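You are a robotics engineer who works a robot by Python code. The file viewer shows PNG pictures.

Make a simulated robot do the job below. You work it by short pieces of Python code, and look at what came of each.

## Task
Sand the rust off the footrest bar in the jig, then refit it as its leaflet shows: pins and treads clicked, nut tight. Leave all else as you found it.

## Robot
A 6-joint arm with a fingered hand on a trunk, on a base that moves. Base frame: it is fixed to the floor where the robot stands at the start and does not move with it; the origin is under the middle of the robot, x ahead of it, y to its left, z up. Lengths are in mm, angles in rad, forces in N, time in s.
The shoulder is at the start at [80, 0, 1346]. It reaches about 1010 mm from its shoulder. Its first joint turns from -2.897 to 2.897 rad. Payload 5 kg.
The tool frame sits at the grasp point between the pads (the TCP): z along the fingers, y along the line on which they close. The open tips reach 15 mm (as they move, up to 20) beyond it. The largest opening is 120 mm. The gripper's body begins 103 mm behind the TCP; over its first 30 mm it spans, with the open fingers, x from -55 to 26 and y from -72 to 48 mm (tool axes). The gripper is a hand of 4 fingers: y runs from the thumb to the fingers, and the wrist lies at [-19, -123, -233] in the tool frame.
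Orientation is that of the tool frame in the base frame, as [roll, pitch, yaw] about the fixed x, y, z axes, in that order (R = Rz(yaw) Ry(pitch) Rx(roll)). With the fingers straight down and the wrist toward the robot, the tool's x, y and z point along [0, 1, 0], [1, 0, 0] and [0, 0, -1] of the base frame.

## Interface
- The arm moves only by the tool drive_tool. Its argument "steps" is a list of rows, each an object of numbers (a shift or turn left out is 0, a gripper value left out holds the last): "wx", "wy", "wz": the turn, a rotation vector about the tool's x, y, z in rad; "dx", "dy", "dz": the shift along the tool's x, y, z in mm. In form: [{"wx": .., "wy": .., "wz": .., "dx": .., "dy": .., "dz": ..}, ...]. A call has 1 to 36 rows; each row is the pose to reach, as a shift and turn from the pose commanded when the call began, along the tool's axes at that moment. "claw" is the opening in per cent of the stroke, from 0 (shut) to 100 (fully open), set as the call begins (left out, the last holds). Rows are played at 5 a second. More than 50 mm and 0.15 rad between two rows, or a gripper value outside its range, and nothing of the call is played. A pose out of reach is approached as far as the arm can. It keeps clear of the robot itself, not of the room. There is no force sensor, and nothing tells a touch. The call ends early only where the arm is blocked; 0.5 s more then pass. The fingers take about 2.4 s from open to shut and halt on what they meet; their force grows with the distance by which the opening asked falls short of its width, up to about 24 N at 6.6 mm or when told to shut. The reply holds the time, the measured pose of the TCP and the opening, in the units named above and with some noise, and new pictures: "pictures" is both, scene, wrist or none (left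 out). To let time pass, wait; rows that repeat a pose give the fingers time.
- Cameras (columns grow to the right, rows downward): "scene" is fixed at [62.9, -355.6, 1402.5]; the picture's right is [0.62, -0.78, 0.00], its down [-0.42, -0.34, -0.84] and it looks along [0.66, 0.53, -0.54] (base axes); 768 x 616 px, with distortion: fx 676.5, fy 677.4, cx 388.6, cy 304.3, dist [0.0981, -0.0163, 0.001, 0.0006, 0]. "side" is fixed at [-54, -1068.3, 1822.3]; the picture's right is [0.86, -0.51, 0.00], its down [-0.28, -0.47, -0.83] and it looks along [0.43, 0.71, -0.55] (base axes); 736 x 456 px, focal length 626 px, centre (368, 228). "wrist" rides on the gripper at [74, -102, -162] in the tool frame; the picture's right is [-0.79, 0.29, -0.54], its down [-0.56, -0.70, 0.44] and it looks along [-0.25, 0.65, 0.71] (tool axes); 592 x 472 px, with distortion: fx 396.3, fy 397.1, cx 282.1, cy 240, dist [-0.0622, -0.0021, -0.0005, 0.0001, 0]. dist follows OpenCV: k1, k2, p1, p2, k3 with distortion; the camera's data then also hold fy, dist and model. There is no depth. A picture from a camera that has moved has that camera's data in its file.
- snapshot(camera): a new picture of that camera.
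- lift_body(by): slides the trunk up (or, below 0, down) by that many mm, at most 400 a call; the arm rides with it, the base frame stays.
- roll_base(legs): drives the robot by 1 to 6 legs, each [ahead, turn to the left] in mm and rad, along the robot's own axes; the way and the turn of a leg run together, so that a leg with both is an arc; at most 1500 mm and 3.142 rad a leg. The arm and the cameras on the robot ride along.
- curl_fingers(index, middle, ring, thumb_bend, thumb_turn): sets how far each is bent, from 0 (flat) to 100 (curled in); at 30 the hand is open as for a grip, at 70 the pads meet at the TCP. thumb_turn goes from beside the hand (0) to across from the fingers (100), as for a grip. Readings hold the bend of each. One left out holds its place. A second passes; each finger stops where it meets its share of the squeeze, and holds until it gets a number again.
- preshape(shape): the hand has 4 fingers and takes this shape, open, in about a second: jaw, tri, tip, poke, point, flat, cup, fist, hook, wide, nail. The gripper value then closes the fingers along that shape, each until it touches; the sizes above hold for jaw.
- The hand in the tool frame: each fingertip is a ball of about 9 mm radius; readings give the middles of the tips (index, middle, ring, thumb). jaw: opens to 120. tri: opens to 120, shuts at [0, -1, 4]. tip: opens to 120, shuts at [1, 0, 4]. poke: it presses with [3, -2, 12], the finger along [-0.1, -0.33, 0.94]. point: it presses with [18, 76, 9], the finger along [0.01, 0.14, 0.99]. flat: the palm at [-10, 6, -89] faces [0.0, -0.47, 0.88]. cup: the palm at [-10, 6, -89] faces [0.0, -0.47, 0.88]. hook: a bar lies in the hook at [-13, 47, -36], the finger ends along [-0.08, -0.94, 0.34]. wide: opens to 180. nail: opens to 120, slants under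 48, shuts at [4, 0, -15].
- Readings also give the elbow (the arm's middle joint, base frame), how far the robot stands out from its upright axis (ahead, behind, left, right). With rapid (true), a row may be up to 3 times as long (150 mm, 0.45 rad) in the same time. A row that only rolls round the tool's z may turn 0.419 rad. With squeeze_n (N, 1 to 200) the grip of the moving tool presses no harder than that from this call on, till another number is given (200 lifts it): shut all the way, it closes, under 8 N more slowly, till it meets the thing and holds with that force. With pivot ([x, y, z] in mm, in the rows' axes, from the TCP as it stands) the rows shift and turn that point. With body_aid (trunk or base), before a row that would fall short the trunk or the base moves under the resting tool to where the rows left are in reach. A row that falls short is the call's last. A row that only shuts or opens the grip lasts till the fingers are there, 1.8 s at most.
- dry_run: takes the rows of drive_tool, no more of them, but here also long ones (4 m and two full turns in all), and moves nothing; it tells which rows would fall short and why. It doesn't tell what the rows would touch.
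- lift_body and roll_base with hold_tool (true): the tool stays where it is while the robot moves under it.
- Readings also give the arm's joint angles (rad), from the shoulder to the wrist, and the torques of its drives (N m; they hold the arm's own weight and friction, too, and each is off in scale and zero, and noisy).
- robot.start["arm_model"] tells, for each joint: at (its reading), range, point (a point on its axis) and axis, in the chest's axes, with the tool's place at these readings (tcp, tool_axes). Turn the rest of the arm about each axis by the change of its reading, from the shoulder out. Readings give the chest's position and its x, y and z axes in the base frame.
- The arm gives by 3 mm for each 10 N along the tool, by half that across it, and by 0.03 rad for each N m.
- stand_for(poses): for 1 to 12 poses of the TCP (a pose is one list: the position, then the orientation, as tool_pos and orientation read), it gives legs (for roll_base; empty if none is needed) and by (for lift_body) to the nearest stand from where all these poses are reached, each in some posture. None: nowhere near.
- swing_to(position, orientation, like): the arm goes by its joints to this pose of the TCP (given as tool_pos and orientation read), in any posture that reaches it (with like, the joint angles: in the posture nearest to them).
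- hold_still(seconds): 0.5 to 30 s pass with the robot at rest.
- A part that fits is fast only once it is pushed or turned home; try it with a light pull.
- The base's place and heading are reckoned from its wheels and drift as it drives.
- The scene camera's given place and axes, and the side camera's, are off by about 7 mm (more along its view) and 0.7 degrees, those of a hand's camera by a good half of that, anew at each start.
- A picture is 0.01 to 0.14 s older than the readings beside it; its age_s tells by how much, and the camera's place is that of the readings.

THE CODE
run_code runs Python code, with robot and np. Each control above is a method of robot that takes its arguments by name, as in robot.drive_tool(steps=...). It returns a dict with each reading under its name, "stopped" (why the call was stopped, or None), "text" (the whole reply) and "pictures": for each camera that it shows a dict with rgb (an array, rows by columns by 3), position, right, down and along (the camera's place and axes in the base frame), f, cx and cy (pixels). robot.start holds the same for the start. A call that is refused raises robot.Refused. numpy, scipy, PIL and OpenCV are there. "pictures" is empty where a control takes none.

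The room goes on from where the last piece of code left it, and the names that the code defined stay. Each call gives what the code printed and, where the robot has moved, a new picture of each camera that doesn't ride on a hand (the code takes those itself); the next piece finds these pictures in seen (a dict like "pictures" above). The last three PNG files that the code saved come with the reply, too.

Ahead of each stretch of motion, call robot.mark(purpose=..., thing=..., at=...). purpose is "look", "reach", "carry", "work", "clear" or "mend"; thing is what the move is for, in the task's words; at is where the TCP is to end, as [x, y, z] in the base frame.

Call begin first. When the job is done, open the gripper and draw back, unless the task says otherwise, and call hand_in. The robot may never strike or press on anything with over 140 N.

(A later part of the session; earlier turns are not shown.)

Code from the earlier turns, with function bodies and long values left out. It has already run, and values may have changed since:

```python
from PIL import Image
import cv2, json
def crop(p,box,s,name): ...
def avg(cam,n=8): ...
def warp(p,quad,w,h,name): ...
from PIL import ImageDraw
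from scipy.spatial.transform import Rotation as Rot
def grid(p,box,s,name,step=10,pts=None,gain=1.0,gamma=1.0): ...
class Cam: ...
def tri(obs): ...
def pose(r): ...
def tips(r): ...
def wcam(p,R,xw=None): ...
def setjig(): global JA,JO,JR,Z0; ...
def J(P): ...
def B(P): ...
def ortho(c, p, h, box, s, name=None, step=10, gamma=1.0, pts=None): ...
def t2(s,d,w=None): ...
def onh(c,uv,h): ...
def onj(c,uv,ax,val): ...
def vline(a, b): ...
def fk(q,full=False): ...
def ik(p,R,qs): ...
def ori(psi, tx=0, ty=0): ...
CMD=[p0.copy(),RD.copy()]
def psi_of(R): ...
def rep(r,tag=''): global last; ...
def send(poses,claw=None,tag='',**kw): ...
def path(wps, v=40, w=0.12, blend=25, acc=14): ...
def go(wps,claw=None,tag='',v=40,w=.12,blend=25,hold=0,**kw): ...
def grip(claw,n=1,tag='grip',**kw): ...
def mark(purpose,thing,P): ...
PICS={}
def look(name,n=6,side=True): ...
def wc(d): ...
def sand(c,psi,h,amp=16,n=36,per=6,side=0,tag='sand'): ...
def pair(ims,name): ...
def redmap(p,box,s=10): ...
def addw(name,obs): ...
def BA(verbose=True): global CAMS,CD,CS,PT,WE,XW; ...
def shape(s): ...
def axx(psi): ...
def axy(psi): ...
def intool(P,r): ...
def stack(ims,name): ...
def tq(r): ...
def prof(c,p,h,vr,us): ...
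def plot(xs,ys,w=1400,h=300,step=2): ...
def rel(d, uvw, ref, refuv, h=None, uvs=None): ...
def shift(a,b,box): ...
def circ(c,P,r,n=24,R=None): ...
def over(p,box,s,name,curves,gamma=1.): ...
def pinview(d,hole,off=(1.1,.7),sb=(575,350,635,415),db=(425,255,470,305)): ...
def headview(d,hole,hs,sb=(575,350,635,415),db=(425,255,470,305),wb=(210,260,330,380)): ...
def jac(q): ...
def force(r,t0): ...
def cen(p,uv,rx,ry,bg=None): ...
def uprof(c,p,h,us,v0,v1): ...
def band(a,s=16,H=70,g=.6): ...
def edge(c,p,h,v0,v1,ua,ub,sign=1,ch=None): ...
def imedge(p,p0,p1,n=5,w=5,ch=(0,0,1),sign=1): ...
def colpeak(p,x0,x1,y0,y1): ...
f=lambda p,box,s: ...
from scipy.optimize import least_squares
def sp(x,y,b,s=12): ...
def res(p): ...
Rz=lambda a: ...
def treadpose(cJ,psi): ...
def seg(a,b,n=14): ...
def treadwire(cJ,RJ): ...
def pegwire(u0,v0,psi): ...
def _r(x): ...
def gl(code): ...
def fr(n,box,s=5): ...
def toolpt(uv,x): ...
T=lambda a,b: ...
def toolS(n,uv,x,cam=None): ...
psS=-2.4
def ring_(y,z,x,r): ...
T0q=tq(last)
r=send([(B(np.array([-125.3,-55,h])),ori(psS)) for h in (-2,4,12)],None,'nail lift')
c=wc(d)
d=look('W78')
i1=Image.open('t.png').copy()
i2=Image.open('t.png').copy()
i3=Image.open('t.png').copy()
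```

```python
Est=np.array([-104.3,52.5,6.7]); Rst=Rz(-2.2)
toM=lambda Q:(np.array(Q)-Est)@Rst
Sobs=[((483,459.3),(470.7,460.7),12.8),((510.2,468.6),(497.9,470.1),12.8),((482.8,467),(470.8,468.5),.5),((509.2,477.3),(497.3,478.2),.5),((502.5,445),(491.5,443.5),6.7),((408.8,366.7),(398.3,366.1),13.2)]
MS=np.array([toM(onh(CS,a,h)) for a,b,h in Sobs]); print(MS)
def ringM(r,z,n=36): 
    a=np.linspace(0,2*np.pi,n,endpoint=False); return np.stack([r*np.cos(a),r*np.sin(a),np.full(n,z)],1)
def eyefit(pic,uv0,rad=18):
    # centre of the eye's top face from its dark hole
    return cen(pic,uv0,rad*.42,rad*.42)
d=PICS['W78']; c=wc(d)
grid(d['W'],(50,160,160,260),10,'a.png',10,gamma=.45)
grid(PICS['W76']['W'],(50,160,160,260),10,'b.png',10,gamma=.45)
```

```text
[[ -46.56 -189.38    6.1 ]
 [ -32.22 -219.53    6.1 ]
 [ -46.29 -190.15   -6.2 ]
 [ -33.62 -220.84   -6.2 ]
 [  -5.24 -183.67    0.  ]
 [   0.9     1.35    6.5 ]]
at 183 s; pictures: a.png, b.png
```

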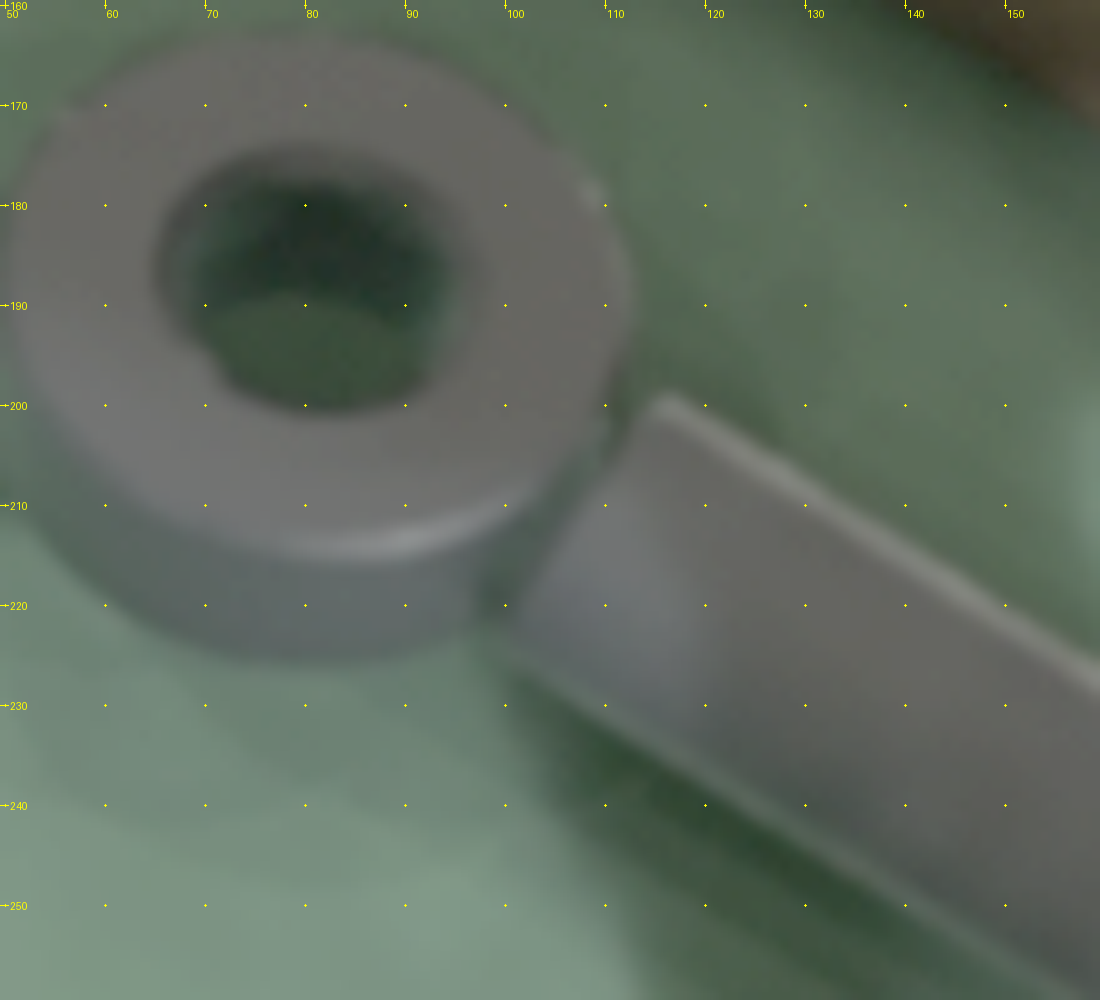

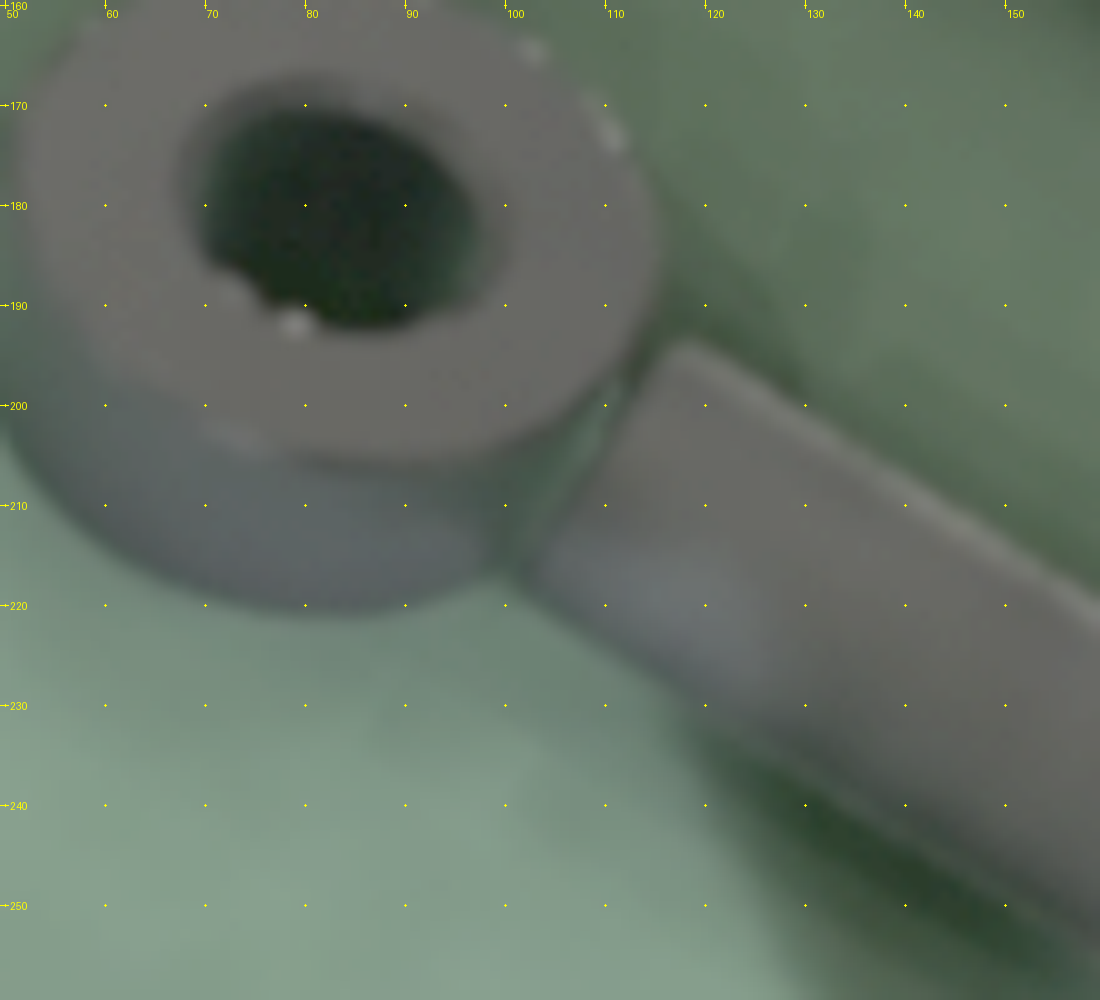

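```python
def rodline(c,pic,h,vs,u0):
    out=[]
    for v in vs:
        a=edge(c,pic,h,v-4,v+4,u0-12,u0-3,1,ch=[1,-2,1]); b=edge(c,pic,h,v-4,v+4,u0+3,u0+12,-1,ch=[1,-2,1]); out.append(((a+b)/2,v,b-a))
    return np.array(out)
RL=rodline(c,d['W'],22,[32,10,-10,-28],-126.3); print(RL)
RLuv=c.proj(B(np.c_[RL[:,0],RL[:,1],np.full(4,22.)]))
DS=np.array([toM(onh(CD,(380.6,308.2),12.8)),toM(onh(CD,(390.2,317.2),.5))]); Dobs=np.array([(372.9,306.2),(382.1,316.2)])
def standfit(d,Sm_,Suv,eyeuv,RLuv,x0,Dm=None,Duv=None):
    c=wc(d)
    def rr(x):
        R=Rot.from_euler('YXZ',x[:3],degrees=True).as_matrix() if False else Rz(x[2])@Rot.from_euler('x',x[1],degrees=True).as_matrix()@Rot.from_euler('y',x[0],degrees=True).as_matrix()
        W_=lambda M,o=0:B(np.array(M)@R.T+x[3:6]+o)
        out=[((CS.proj(W_(Sm_,x[6:9]))-Suv)/.35).ravel(),(c.proj(W_([0,0,6.5]))-eyeuv)/.6,x[6:9]/.8]
        L=c.proj(W_([[0,-20,0],[0,-80,0]])); t=(L[1]-L[0])/np.linalg.norm(L[1]-L[0])
        out.append(((RLuv-L[0])@[-t[1],t[0]])/.6)
        if Dm is not None: out.append(((CD.proj(W_(Dm,x[6:9]))-Duv)/.5).ravel())
        return np.concatenate(out)
    s_=least_squares(rr,x0); print('roll,pitch,yaw',s_.x[:3],'eye',s_.x[3:6],'off',s_.x[6:9],'sd',np.sqrt(np.diag(np.linalg.inv(s_.jac.T@s_.jac)))[:6]); print(np.round(s_.fun,1))
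    x=s_.x; return x[3:6],Rz(x[2])@Rot.from_euler('x',x[1],degrees=True).as_matrix()@Rot.from_euler('y',x[0],degrees=True).as_matrix()
eJ,RsJ=standfit(d,MS,np.array([b for a,b,h in Sobs]),np.array([81.0,187.7]),RLuv,np.r_[-8,0,-2.2,-124,54,20,0,0,0],DS,Dobs)
p,R=pose(d['r']); e_tool=R.T@(B(eJ)-p); Rs_tool=R.T@JR@RsJ; print(e_tool, R.T@(B(eJ+RsJ@[0,-105,0])-p))
print('W76 eye',onh(wc(PICS['W76']),(83.2,180),13.2))
EW=B(np.vstack([ringM(12,6.5),ringM(12,-6.5),ringM(5.8,6.5),ringM(5.8,-6.5)])@RsJ.T+eJ)
over(d['W'],(40,150,150,250),10,'a.png',[c.proj(EW[:36]),c.proj(EW[36:72]),c.proj(EW[72:108]),c.proj(EW[108:])],gamma=.45)
```

```text
[[-124.68   32.     14.45]
 [-125.8    10.     14.8 ]
 [-126.58  -10.     14.95]
 [-127.12  -28.     15.25]]
roll,pitch,yaw [-6.28 -1.1  -2.79] eye [-120.36   55.56   15.8 ] off [-0.95 -0.23 -0.56] sd [0.86 0.25 0.17 0.89 0.39 1.36]
[-1.2  1.3 -0.6 -1.7  1.  -0.   1.1 -0.7 -0.3  1.2  0.  -0.5  1.1 -1.6 -1.2 -0.3 -0.7 -1.5 -0.2 -0.2 -0.7 -0.3  1.7  1.4 -1.6]
[111.     0.68  -3.92] [ 6.01  0.29 -5.72]
W76 eye [-122.29   54.35   13.2 ]
at 183 s; pictures: a.png
```

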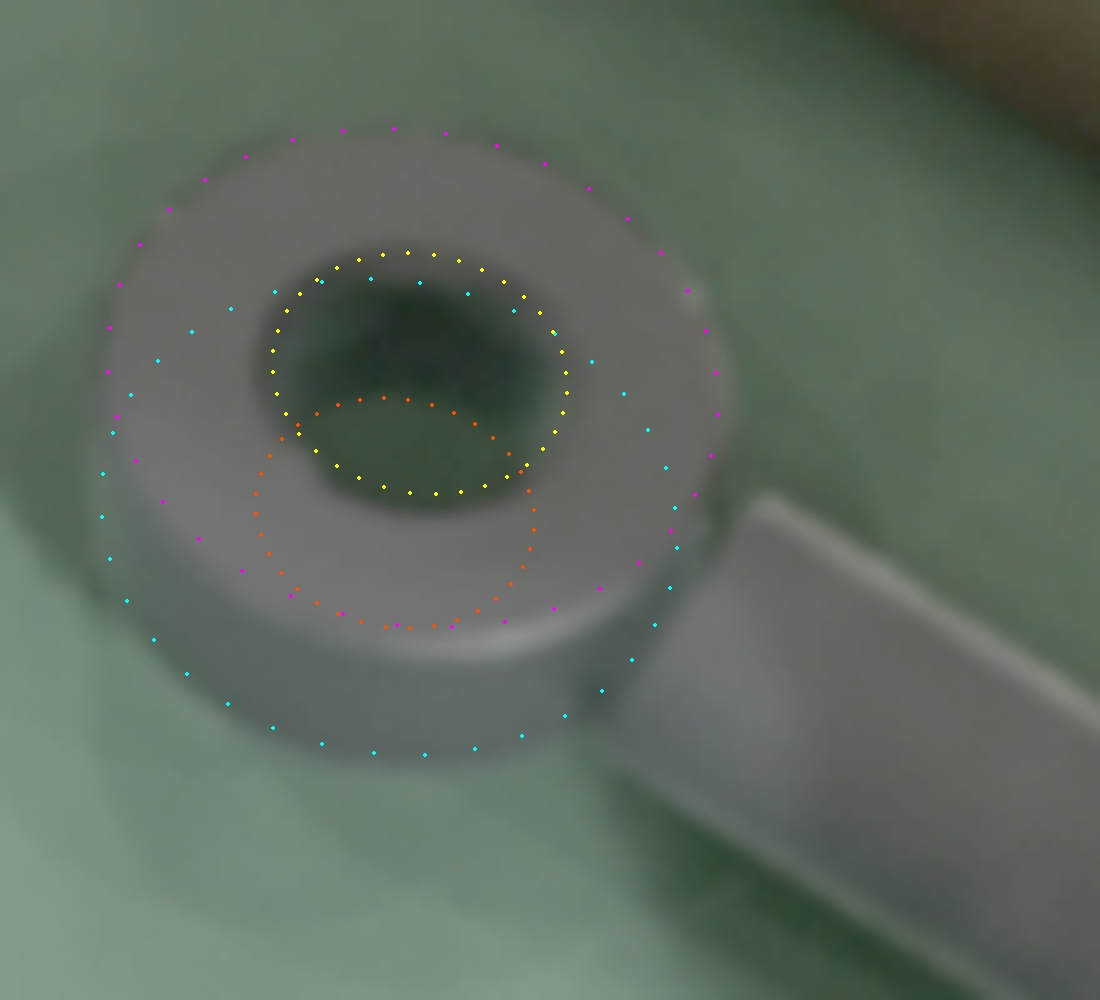

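```python
def studwire(u,v,r=5,hs=(46.2,60,74)): return [B(ringM(r,h,20)+[u,v,0]) for h in hs]
ims=[]
for nm,cam,pic in (('S',CS,PICS['W64']['S']),('D',CD,PICS['W64']['D']),('W49',wc(PICS['W49']),PICS['W49']['W']),('W56',wc(PICS['W56']),PICS['W56']['W']),('W41',wc(PICS['W41']),PICS['W41']['W']),('W9',wc(PICS['W9']),PICS['W9']['W']),('W65',wc(PICS['W65']),PICS['W65']['W']),('W73',wc(PICS['W73']),PICS['W73']['W'])):
    q=cam.proj(B(np.array([-40.5,113.6,60]))); k={'S':16,'D':11}.get(nm,32)
    box=(int(q[0])-k,int(q[1])-k,int(q[0])+k,int(q[1])+k)
    im=over(pic,box,352/(2*k),None,[cam.proj(w) for w in studwire(-40.5,113.6)],gamma=.7); ImageDraw.Draw(im).text((3,3),nm+str(box),fill=(255,255,0)); ims.append(im)
o=Image.new('RGB',(352*4,704))
for i,im in enumerate(ims): o.paste(im,(352*(i%4),352*(i//4)))
o.save('a.png')
```

```text
at 183 s; pictures: a.png
```

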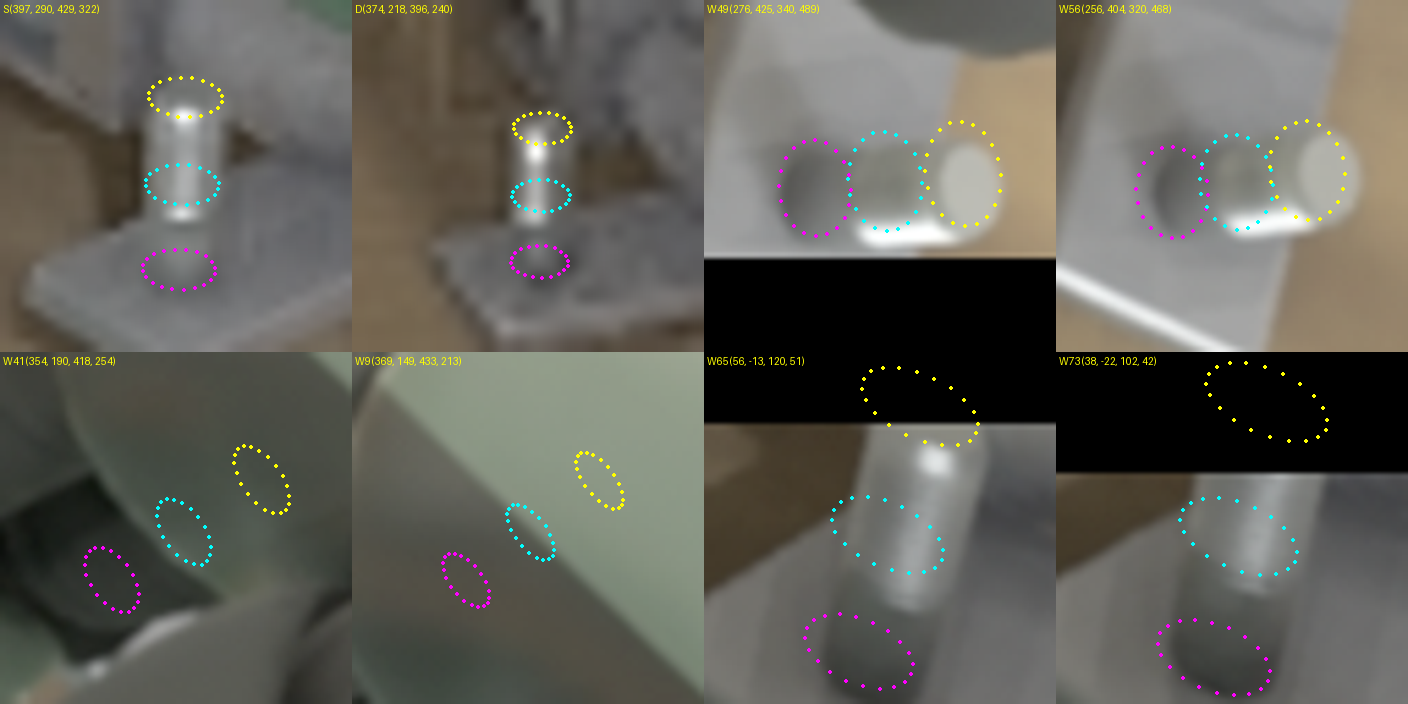

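```python
STUD=np.array([-41.4,112.5])
Rx=lambda a:Rot.from_euler('x',a,degrees=True).as_matrix(); Ry=lambda a:Rot.from_euler('y',a,degrees=True).as_matrix()
p,R=pose(PICS['W78']['r'])
RsJ=Rz(-2.7)@Rx(-1.1)@Ry(-7.3); Rs_tool=R.T@JR@RsJ; e_tool=R.T@(B(np.array([-120.7,55.4,16.0]))-p)
def standpose(e,psi,roll=0,pitch=0):
    R=JR@Rz(psi)@Rx(pitch)@Ry(roll)@Rs_tool.T; return J(B(np.array(e,float))-R@e_tool),R
P1,R1=standpose([STUD[0]+.5,STUD[1]+.7,88],-25.5); print(P1,np.degrees(Rot.from_matrix(JR.T@R1@ori(0).T@JR).as_rotvec()))
mark('carry','side stand',[P1[0],P1[1],P1[2]-35])
Pm,Rm=standpose([-112,62,80],-6,-3,-.4)
r=go([([-125.3,-55,40],ori(psS),9),(Pm,Rm,12),(P1+[-6,-8,2],R1,14),(P1,R1,5)],tag='stand carry',blend=10,w=.06)
print(r['fingertips'])
d=look('W79'); c=wc(d)
Image.fromarray((255*(d['W']['rgb']/255.)**.7).astype(np.uint8)).resize((1184,944),Image.BICUBIC).save('a.png')
grid(d['S'],(380,260,500,420),7,'b.png',10,gamma=.7)
grid(d['D'],(350,200,430,290),11,'c.png',10,gamma=.7)
```

```text
[-89.37  13.63  82.04] [  2.61   6.99 -25.4 ]
stand carry t 188.5 J [-90.44  12.39  81.61] psi -25.2 err [-1.08 -1.24 -0.44] rot(mrad) [ 5.7 -0.7 -3.1] w 5.5 stop None
[[4.7, 11.4, -13.7], [-11.3, -1.9, -70.2], [-33.3, -4.9, -78.2], [2.6, -13.6, -16.2]]
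at 188 s; pictures: scene, side, a.png, b.png, c.png
```

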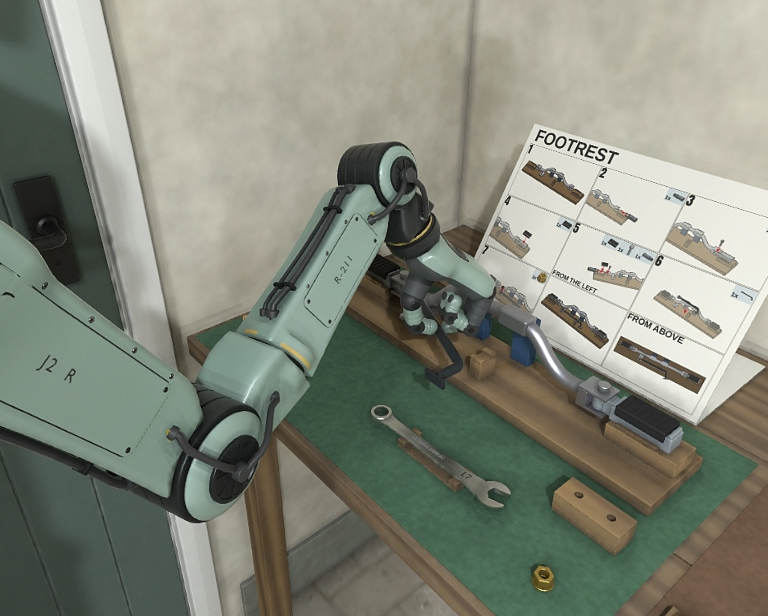

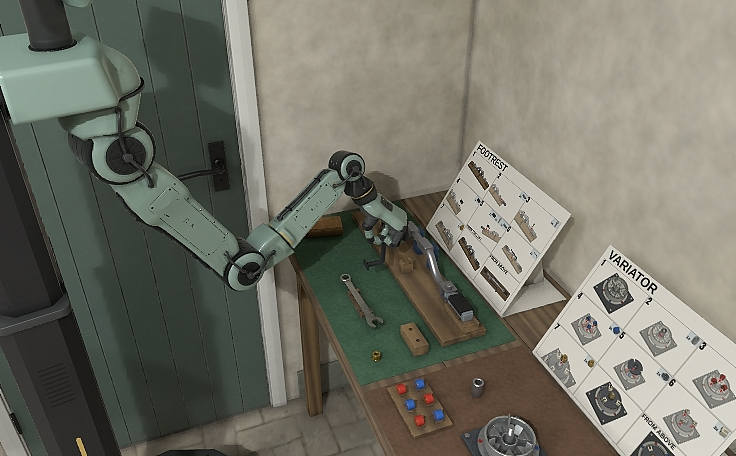

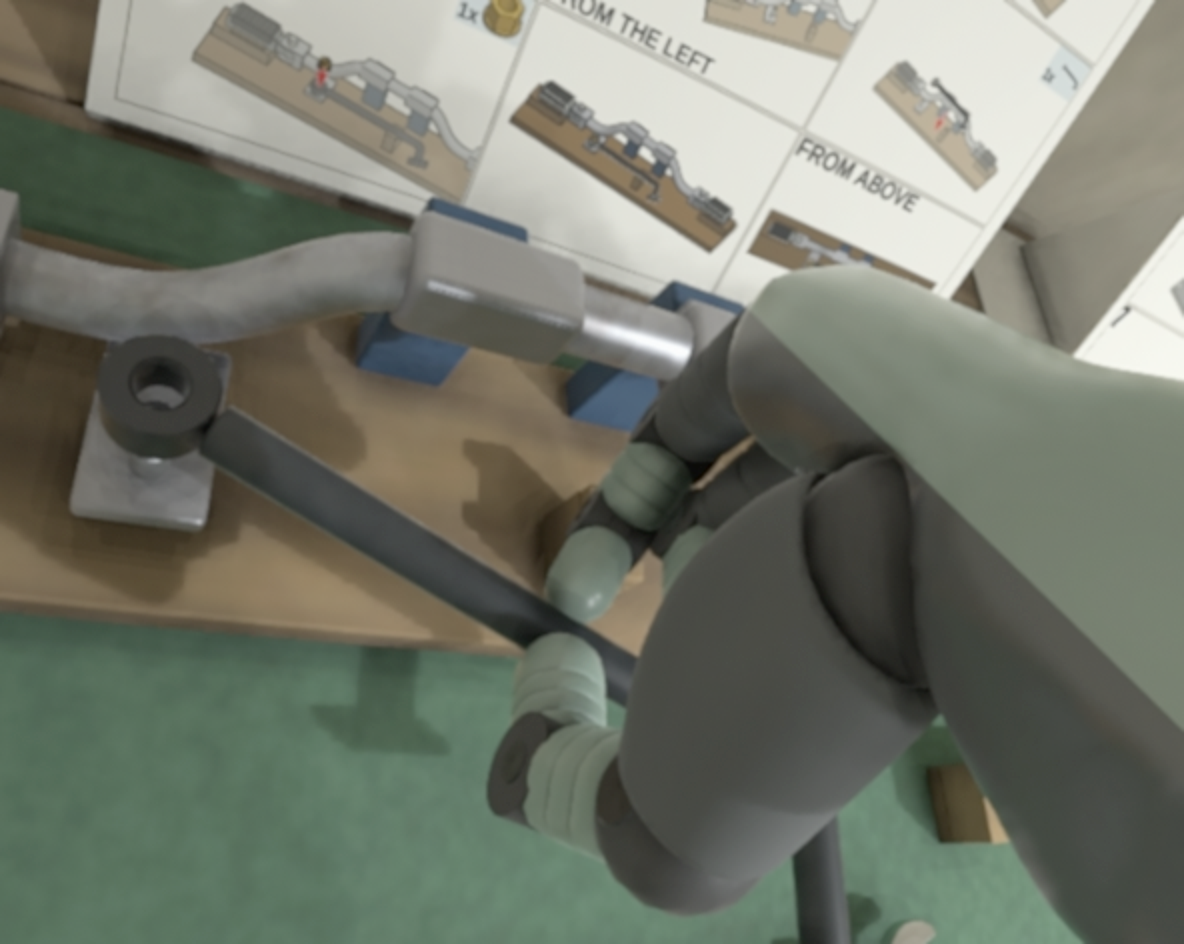

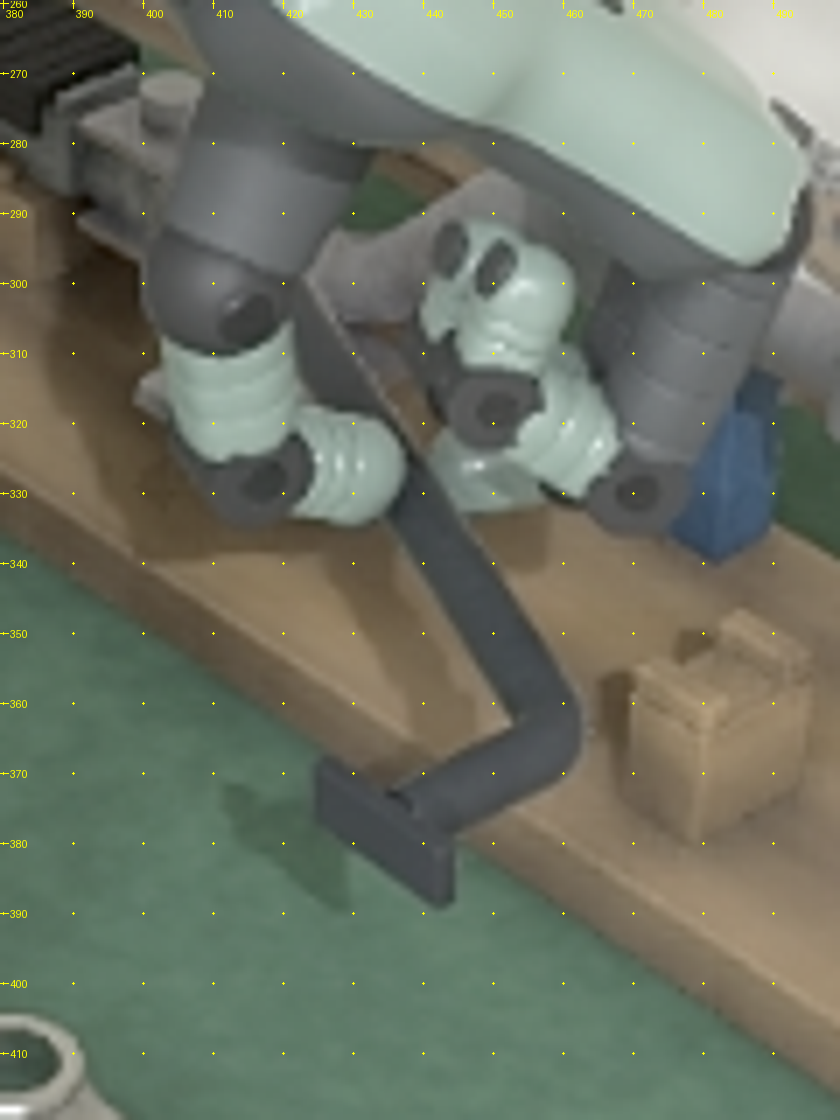

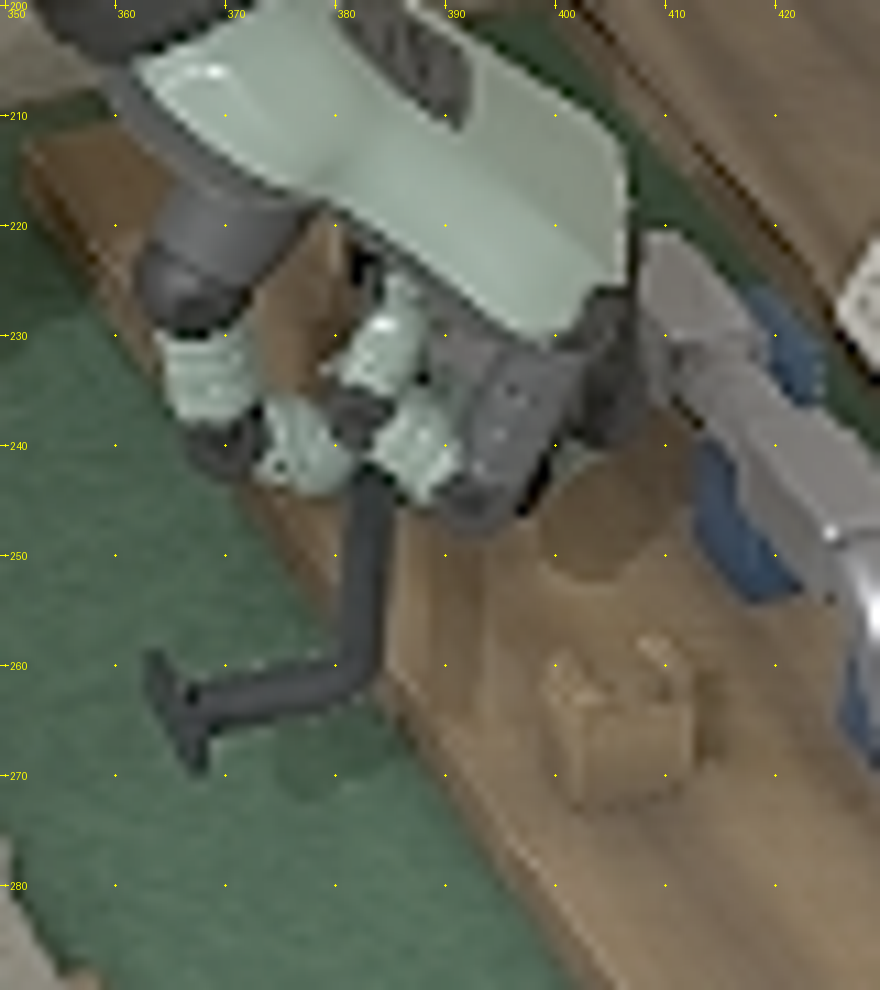

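```python
d=PICS['W79']; c=wc(d); p,R=pose(d['r'])
eP=J(p+R@e_tool); RP=JR.T@R@Rs_tool; print(eP,np.degrees(Rot.from_matrix(RP).as_rotvec()))
print(shift(PICS['W78']['W'],d['W'],(62,172,100,204)))
MD=np.vstack([MS[:5]])
EW=B(np.vstack([ringM(12,6.5),ringM(12,-6.5),ringM(5.8,6.5),ringM(5.8,-6.5)])@RP.T+eP)
over(d['W'],(25,155,135,275),9,'a.png',[c.proj(EW[:36]),c.proj(EW[36:72]),c.proj(EW[72:108]),c.proj(EW[108:]),c.proj(np.vstack(studwire(*STUD,hs=(46.2,58,75))))],gamma=.6)
rodw=B(np.vstack([seg([0,-20,0],[0,-187,0],30)])@RP.T+eP)
grid(d['S'],(415,340,470,395),14,'t.png',5,pts=np.vstack([CS.proj(B(MD@RP.T+eP)),CS.proj(rodw)]),gamma=.7); i1=Image.open('t.png').copy()
grid(d['D'],(358,240,392,275),18,'t.png',5,pts=np.vstack([CD.proj(B(MD@RP.T+eP)),CD.proj(rodw)]),gamma=.7); i2=Image.open('t.png').copy()
pair([i1,i2],'b.png')
```

```text
[-42.27 112.11  87.52] [  0.05   0.32 -25.31]
(array([ 1.62, -8.  ]), 0.35634514689445496)
at 188 s; pictures: a.png, t.png, b.png
```

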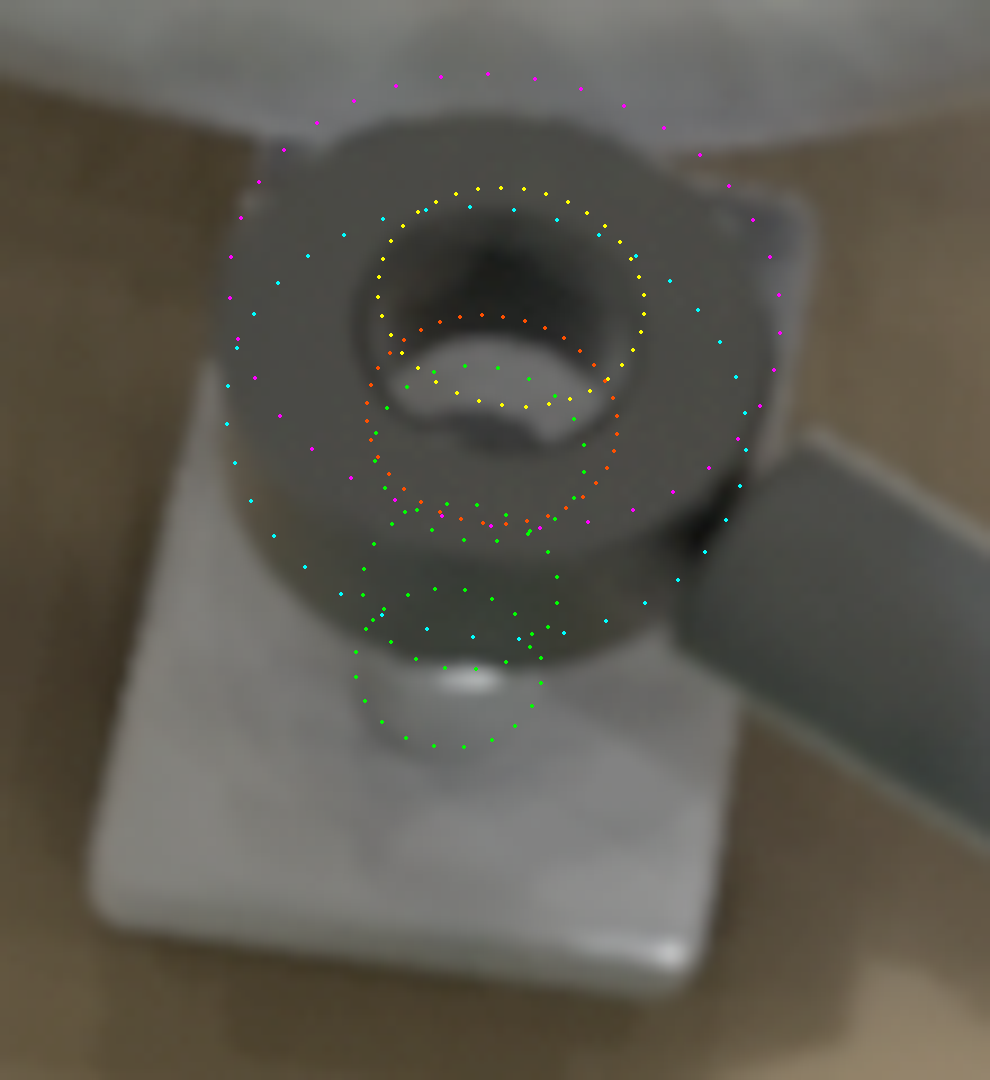

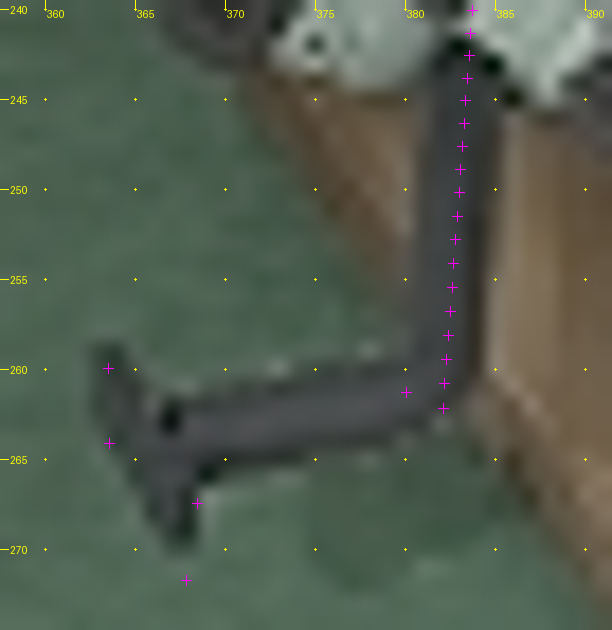

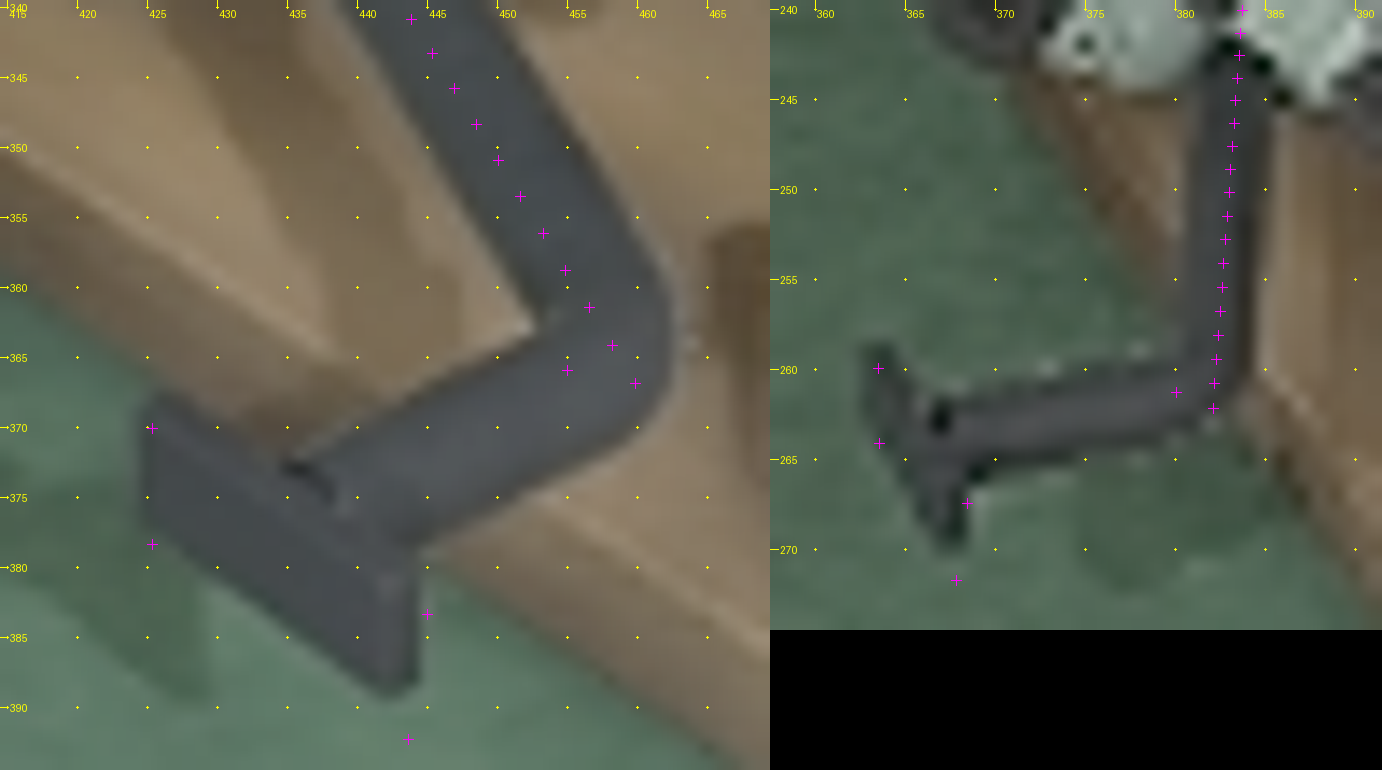

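```python
d=look('W80'); c=wc(d)
print(shift(PICS['W79']['W'],d['W'],(62,172,100,204)))
def rodcen(pic,pts,w=16):
    out=[]
    for q in pts:
        q=np.array(q,float); t=np.array([.85,.52]); nn=np.array([-.52,.85])
        a=imedge(pic,q-t,q+t,1,w+8,ch=(-1,0,0))[0] if False else None
        S_,N_=np.meshgrid(np.arange(-3,3.1,.5),np.arange(-22,22,.1)); uv=(q+S_[...,None]*t+N_[...,None]*nn).astype(np.float32)
        im=cv2.remap(pic['rgb'].astype(np.float32),uv[...,0],uv[...,1],cv2.INTER_CUBIC).mean(1); g=np.gradient(im[:,0]-im[:,2])
        from scipy.ndimage import gaussian_filter1d as gf
        g=gf(g,6); n0=N_[:,0]; a=n0[:220][g[:220].argmin()]; b=n0[220:][g[220:].argmax()]; out.append(q+nn*(a+b)/2); print(round(a,1),round(b,1),end='; ')
    return np.array(out)
RLuv=rodcen(d['W'],[(125,229),(160,251),(200,276),(240,300)])
Suv=np.array([(424.8,368.5),(444,380.7),(424.8,376.3),(442.7,389.3),(453.5,363.2)])
eJ,RsJ=standfit(d,MS[:5],Suv,np.array([79.7,191.7]),RLuv,np.r_[0,-2,-25,-42,112,85,0,0,0],DS,np.array([(362.9,259),(367.7,270)]))
print('stud base',onh(c,(25+452/9-.5,155+683/9-.5),46.2))
EW=B(np.vstack([ringM(12,6.5),ringM(12,-6.5),ringM(5.8,6.5),ringM(5.8,-6.5)])@RsJ.T+eJ)
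over(d['W'],(25,155,135,275),9,'a.png',[c.proj(EW[:36]),c.proj(EW[36:72]),c.proj(EW[72:108]),c.proj(EW[108:]),c.proj(np.vstack(studwire(STUD[0]-.8,STUD[1]-.3,hs=(46.2,)))),c.proj(B(ringM(3.5,76)+[STUD[0]-.8,STUD[1]-.3,0]))],gamma=.6)
```

```text
(array([0., 0.]), 0.9975024461746216)
-17.6 12.5; -17.5 11.3; -17.8 10.3; -17.1 10.0; roll,pitch,yaw [ -1.22  -1.4  -25.16] eye [-44.51 112.24  87.98] off [0.08 0.37 0.07] sd [0.81 0.66 0.34 1.49 0.23 2.93]
[-1.7 -1.2 -0.1 -0.4 -0.8  0.5  0.9  0.9  1.8  0.4  0.  -0.3  0.1  0.5  0.1 -0.4 -0.1  0.   0.1 -1.   0.8  0.8 -0.9]
stud base [-42.33 112.22  46.2 ]
at 188 s; pictures: a.png
```

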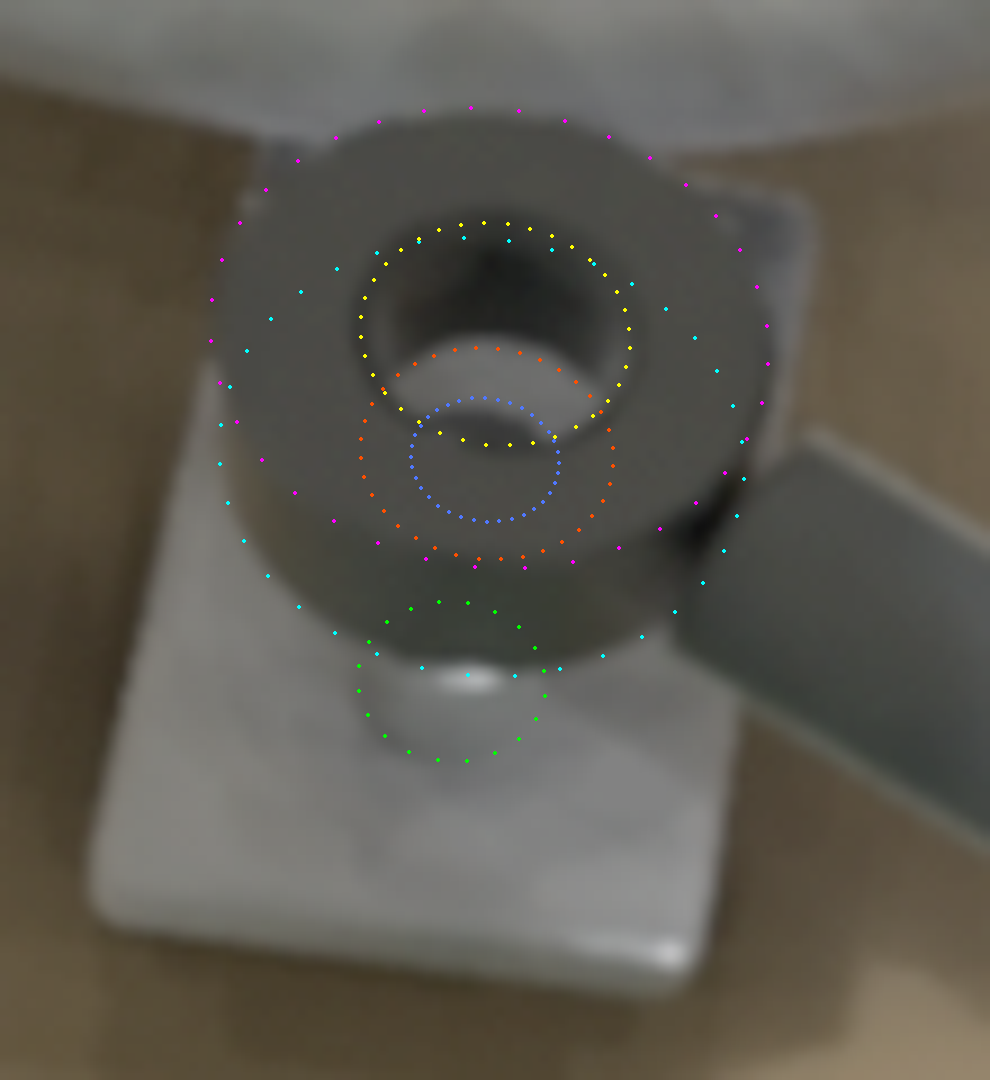

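```python
p,R=pose(PICS['W80']['r'])
RsJ=Rz(-25.2)@Rx(-1.7)@Ry(-.8); Rs_tool=R.T@JR@RsJ; e_tool=R.T@(B(np.array([-42.5,112.2,84.6]))-p)
eC=J(CMD[0]+CMD[1]@e_tool); RC=JR.T@CMD[1]@Rs_tool; print(eC,np.degrees(Rot.from_matrix(RC).as_rotvec()))
yawC=np.degrees(Rot.from_matrix(RC).as_rotvec())[2]
T0q=tq(last)
ps_=[standpose([eC[0]+.2,eC[1],h],yawC,ro,pi) for h,ro,pi in ((82.5,-.6,-1.2),(80,-.4,-.7),(77.5,-.2,-.3),(75,0,0),(72.5,0,0),(70,0,0))]
r=send([(B(P_),R_) for P_,R_ in ps_],None,'eye on stud')
print(force(r,T0q),r['fingertips'])
d=look('W81'); c=wc(d); p,R=pose(d['r'])
eP=J(p+R@e_tool); RP=JR.T@R@Rs_tool; print(eP)
EW=B(np.vstack([ringM(12,6.5),ringM(12,-6.5),ringM(5.8,6.5),ringM(5.8,-6.5)])@RP.T+eP)
over(d['W'],(25,155,135,275),9,'a.png',[c.proj(EW[:36]),c.proj(EW[36:72]),c.proj(EW[72:108]),c.proj(EW[108:])],gamma=.6)
grid(d['S'],(395,290,475,405),8,'b.png',10,pts=CS.proj(B(MS[:5]@RP.T+eP)),gamma=.7)
```

```text
[-41.12 113.29  85.08] [ -1.9   -0.73 -25.38]
eye on stud t 190.1 J [-90.61  12.77  62.61] psi -24.9 err [-1.42 -1.02 -1.13] rot(mrad) [ 1.1 -2.2 -3.4] w 5.5 stop None
[-0.2 -0.3 -0.3] [[4.7, 11.4, -13.7], [-11.3, -1.9, -70.2], [-33.3, -4.9, -78.2], [2.6, -13.6, -16.2]]
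[-42.7  112.46  68.69]
at 190 s; pictures: scene, side, a.png, b.png
```

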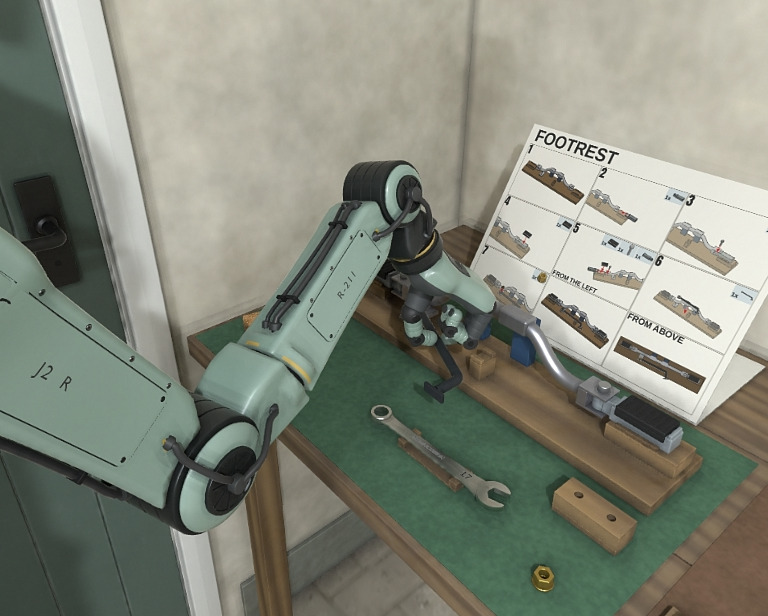

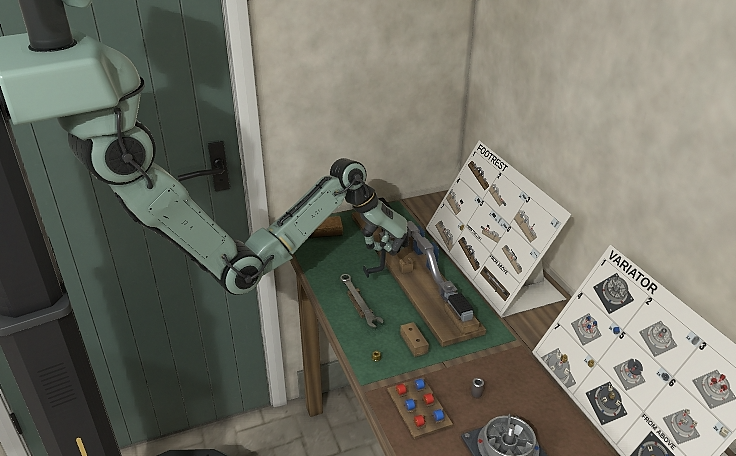

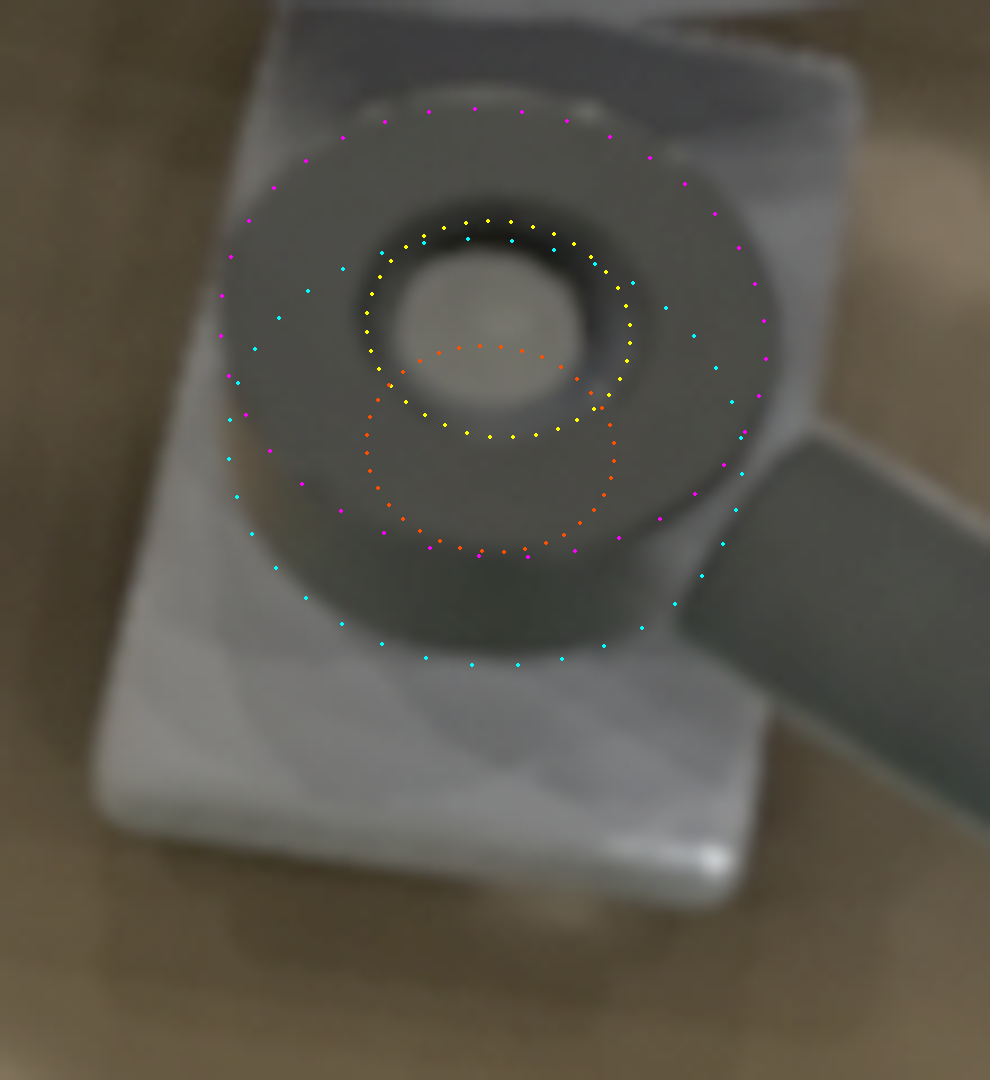

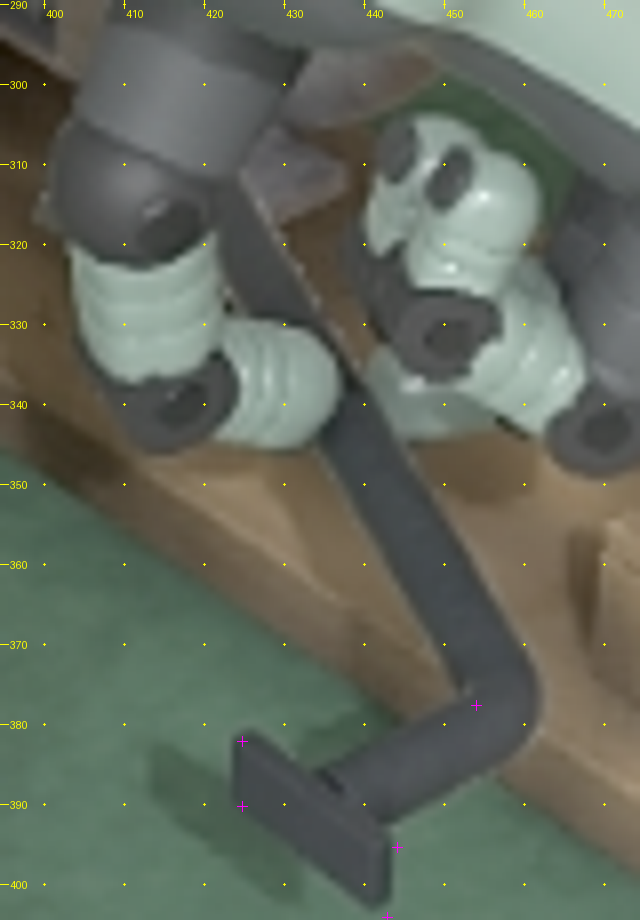

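```python
ps_=[standpose([eC[0]+.4,eC[1],h],yawC,0,pi) for h,pi in ((66,0),(62,0),(58,0),(55,0),(53.3,0),(53.5,1.2),(53.8,2.4),(54.1,3.6))]
r=send([(B(P_),R_) for P_,R_ in ps_],None,'eye down')
print(force(r,T0q),r['fingertips'])
d=look('W82'); c=wc(d); p,R=pose(d['r'])
eP=J(p+R@e_tool); RP=JR.T@R@Rs_tool; print(eP,np.degrees(Rot.from_matrix(RP).as_rotvec()))
EW=B(np.vstack([ringM(12,6.5),ringM(12,-6.5),ringM(5.8,6.5),ringM(5.8,-6.5)])@RP.T+eP)
over(d['W'],(25,135,135,255),9,'a.png',[c.proj(EW[:36]),c.proj(EW[36:72]),c.proj(EW[72:108]),c.proj(EW[108:])],gamma=.6)
grid(d['S'],(385,290,505,435),7,'b.png',10,pts=CS.proj(B(MS[:5]@RP.T+eP)),gamma=.7)
grid(d['D'],(350,215,430,295),12,'c.png',10,gamma=.7)
```

```text
eye down t 192.0 J [-89.51  13.46  40.71] psi -24.9 err [-0.78 -0.88 -0.2 ] rot(mrad) [ 4.1 -0.5  6.4] w 5.5 stop None
[-1.1 -0.4  1.4] [[4.7, 11.4, -13.7], [-11.3, -1.9, -70.2], [-33.3, -4.9, -78.2], [2.6, -13.6, -16.2]]
[-40.87 112.12  53.74] [  3.52  -0.52 -25.71]
at 192 s; pictures: scene, side, a.png, b.png, c.png
```

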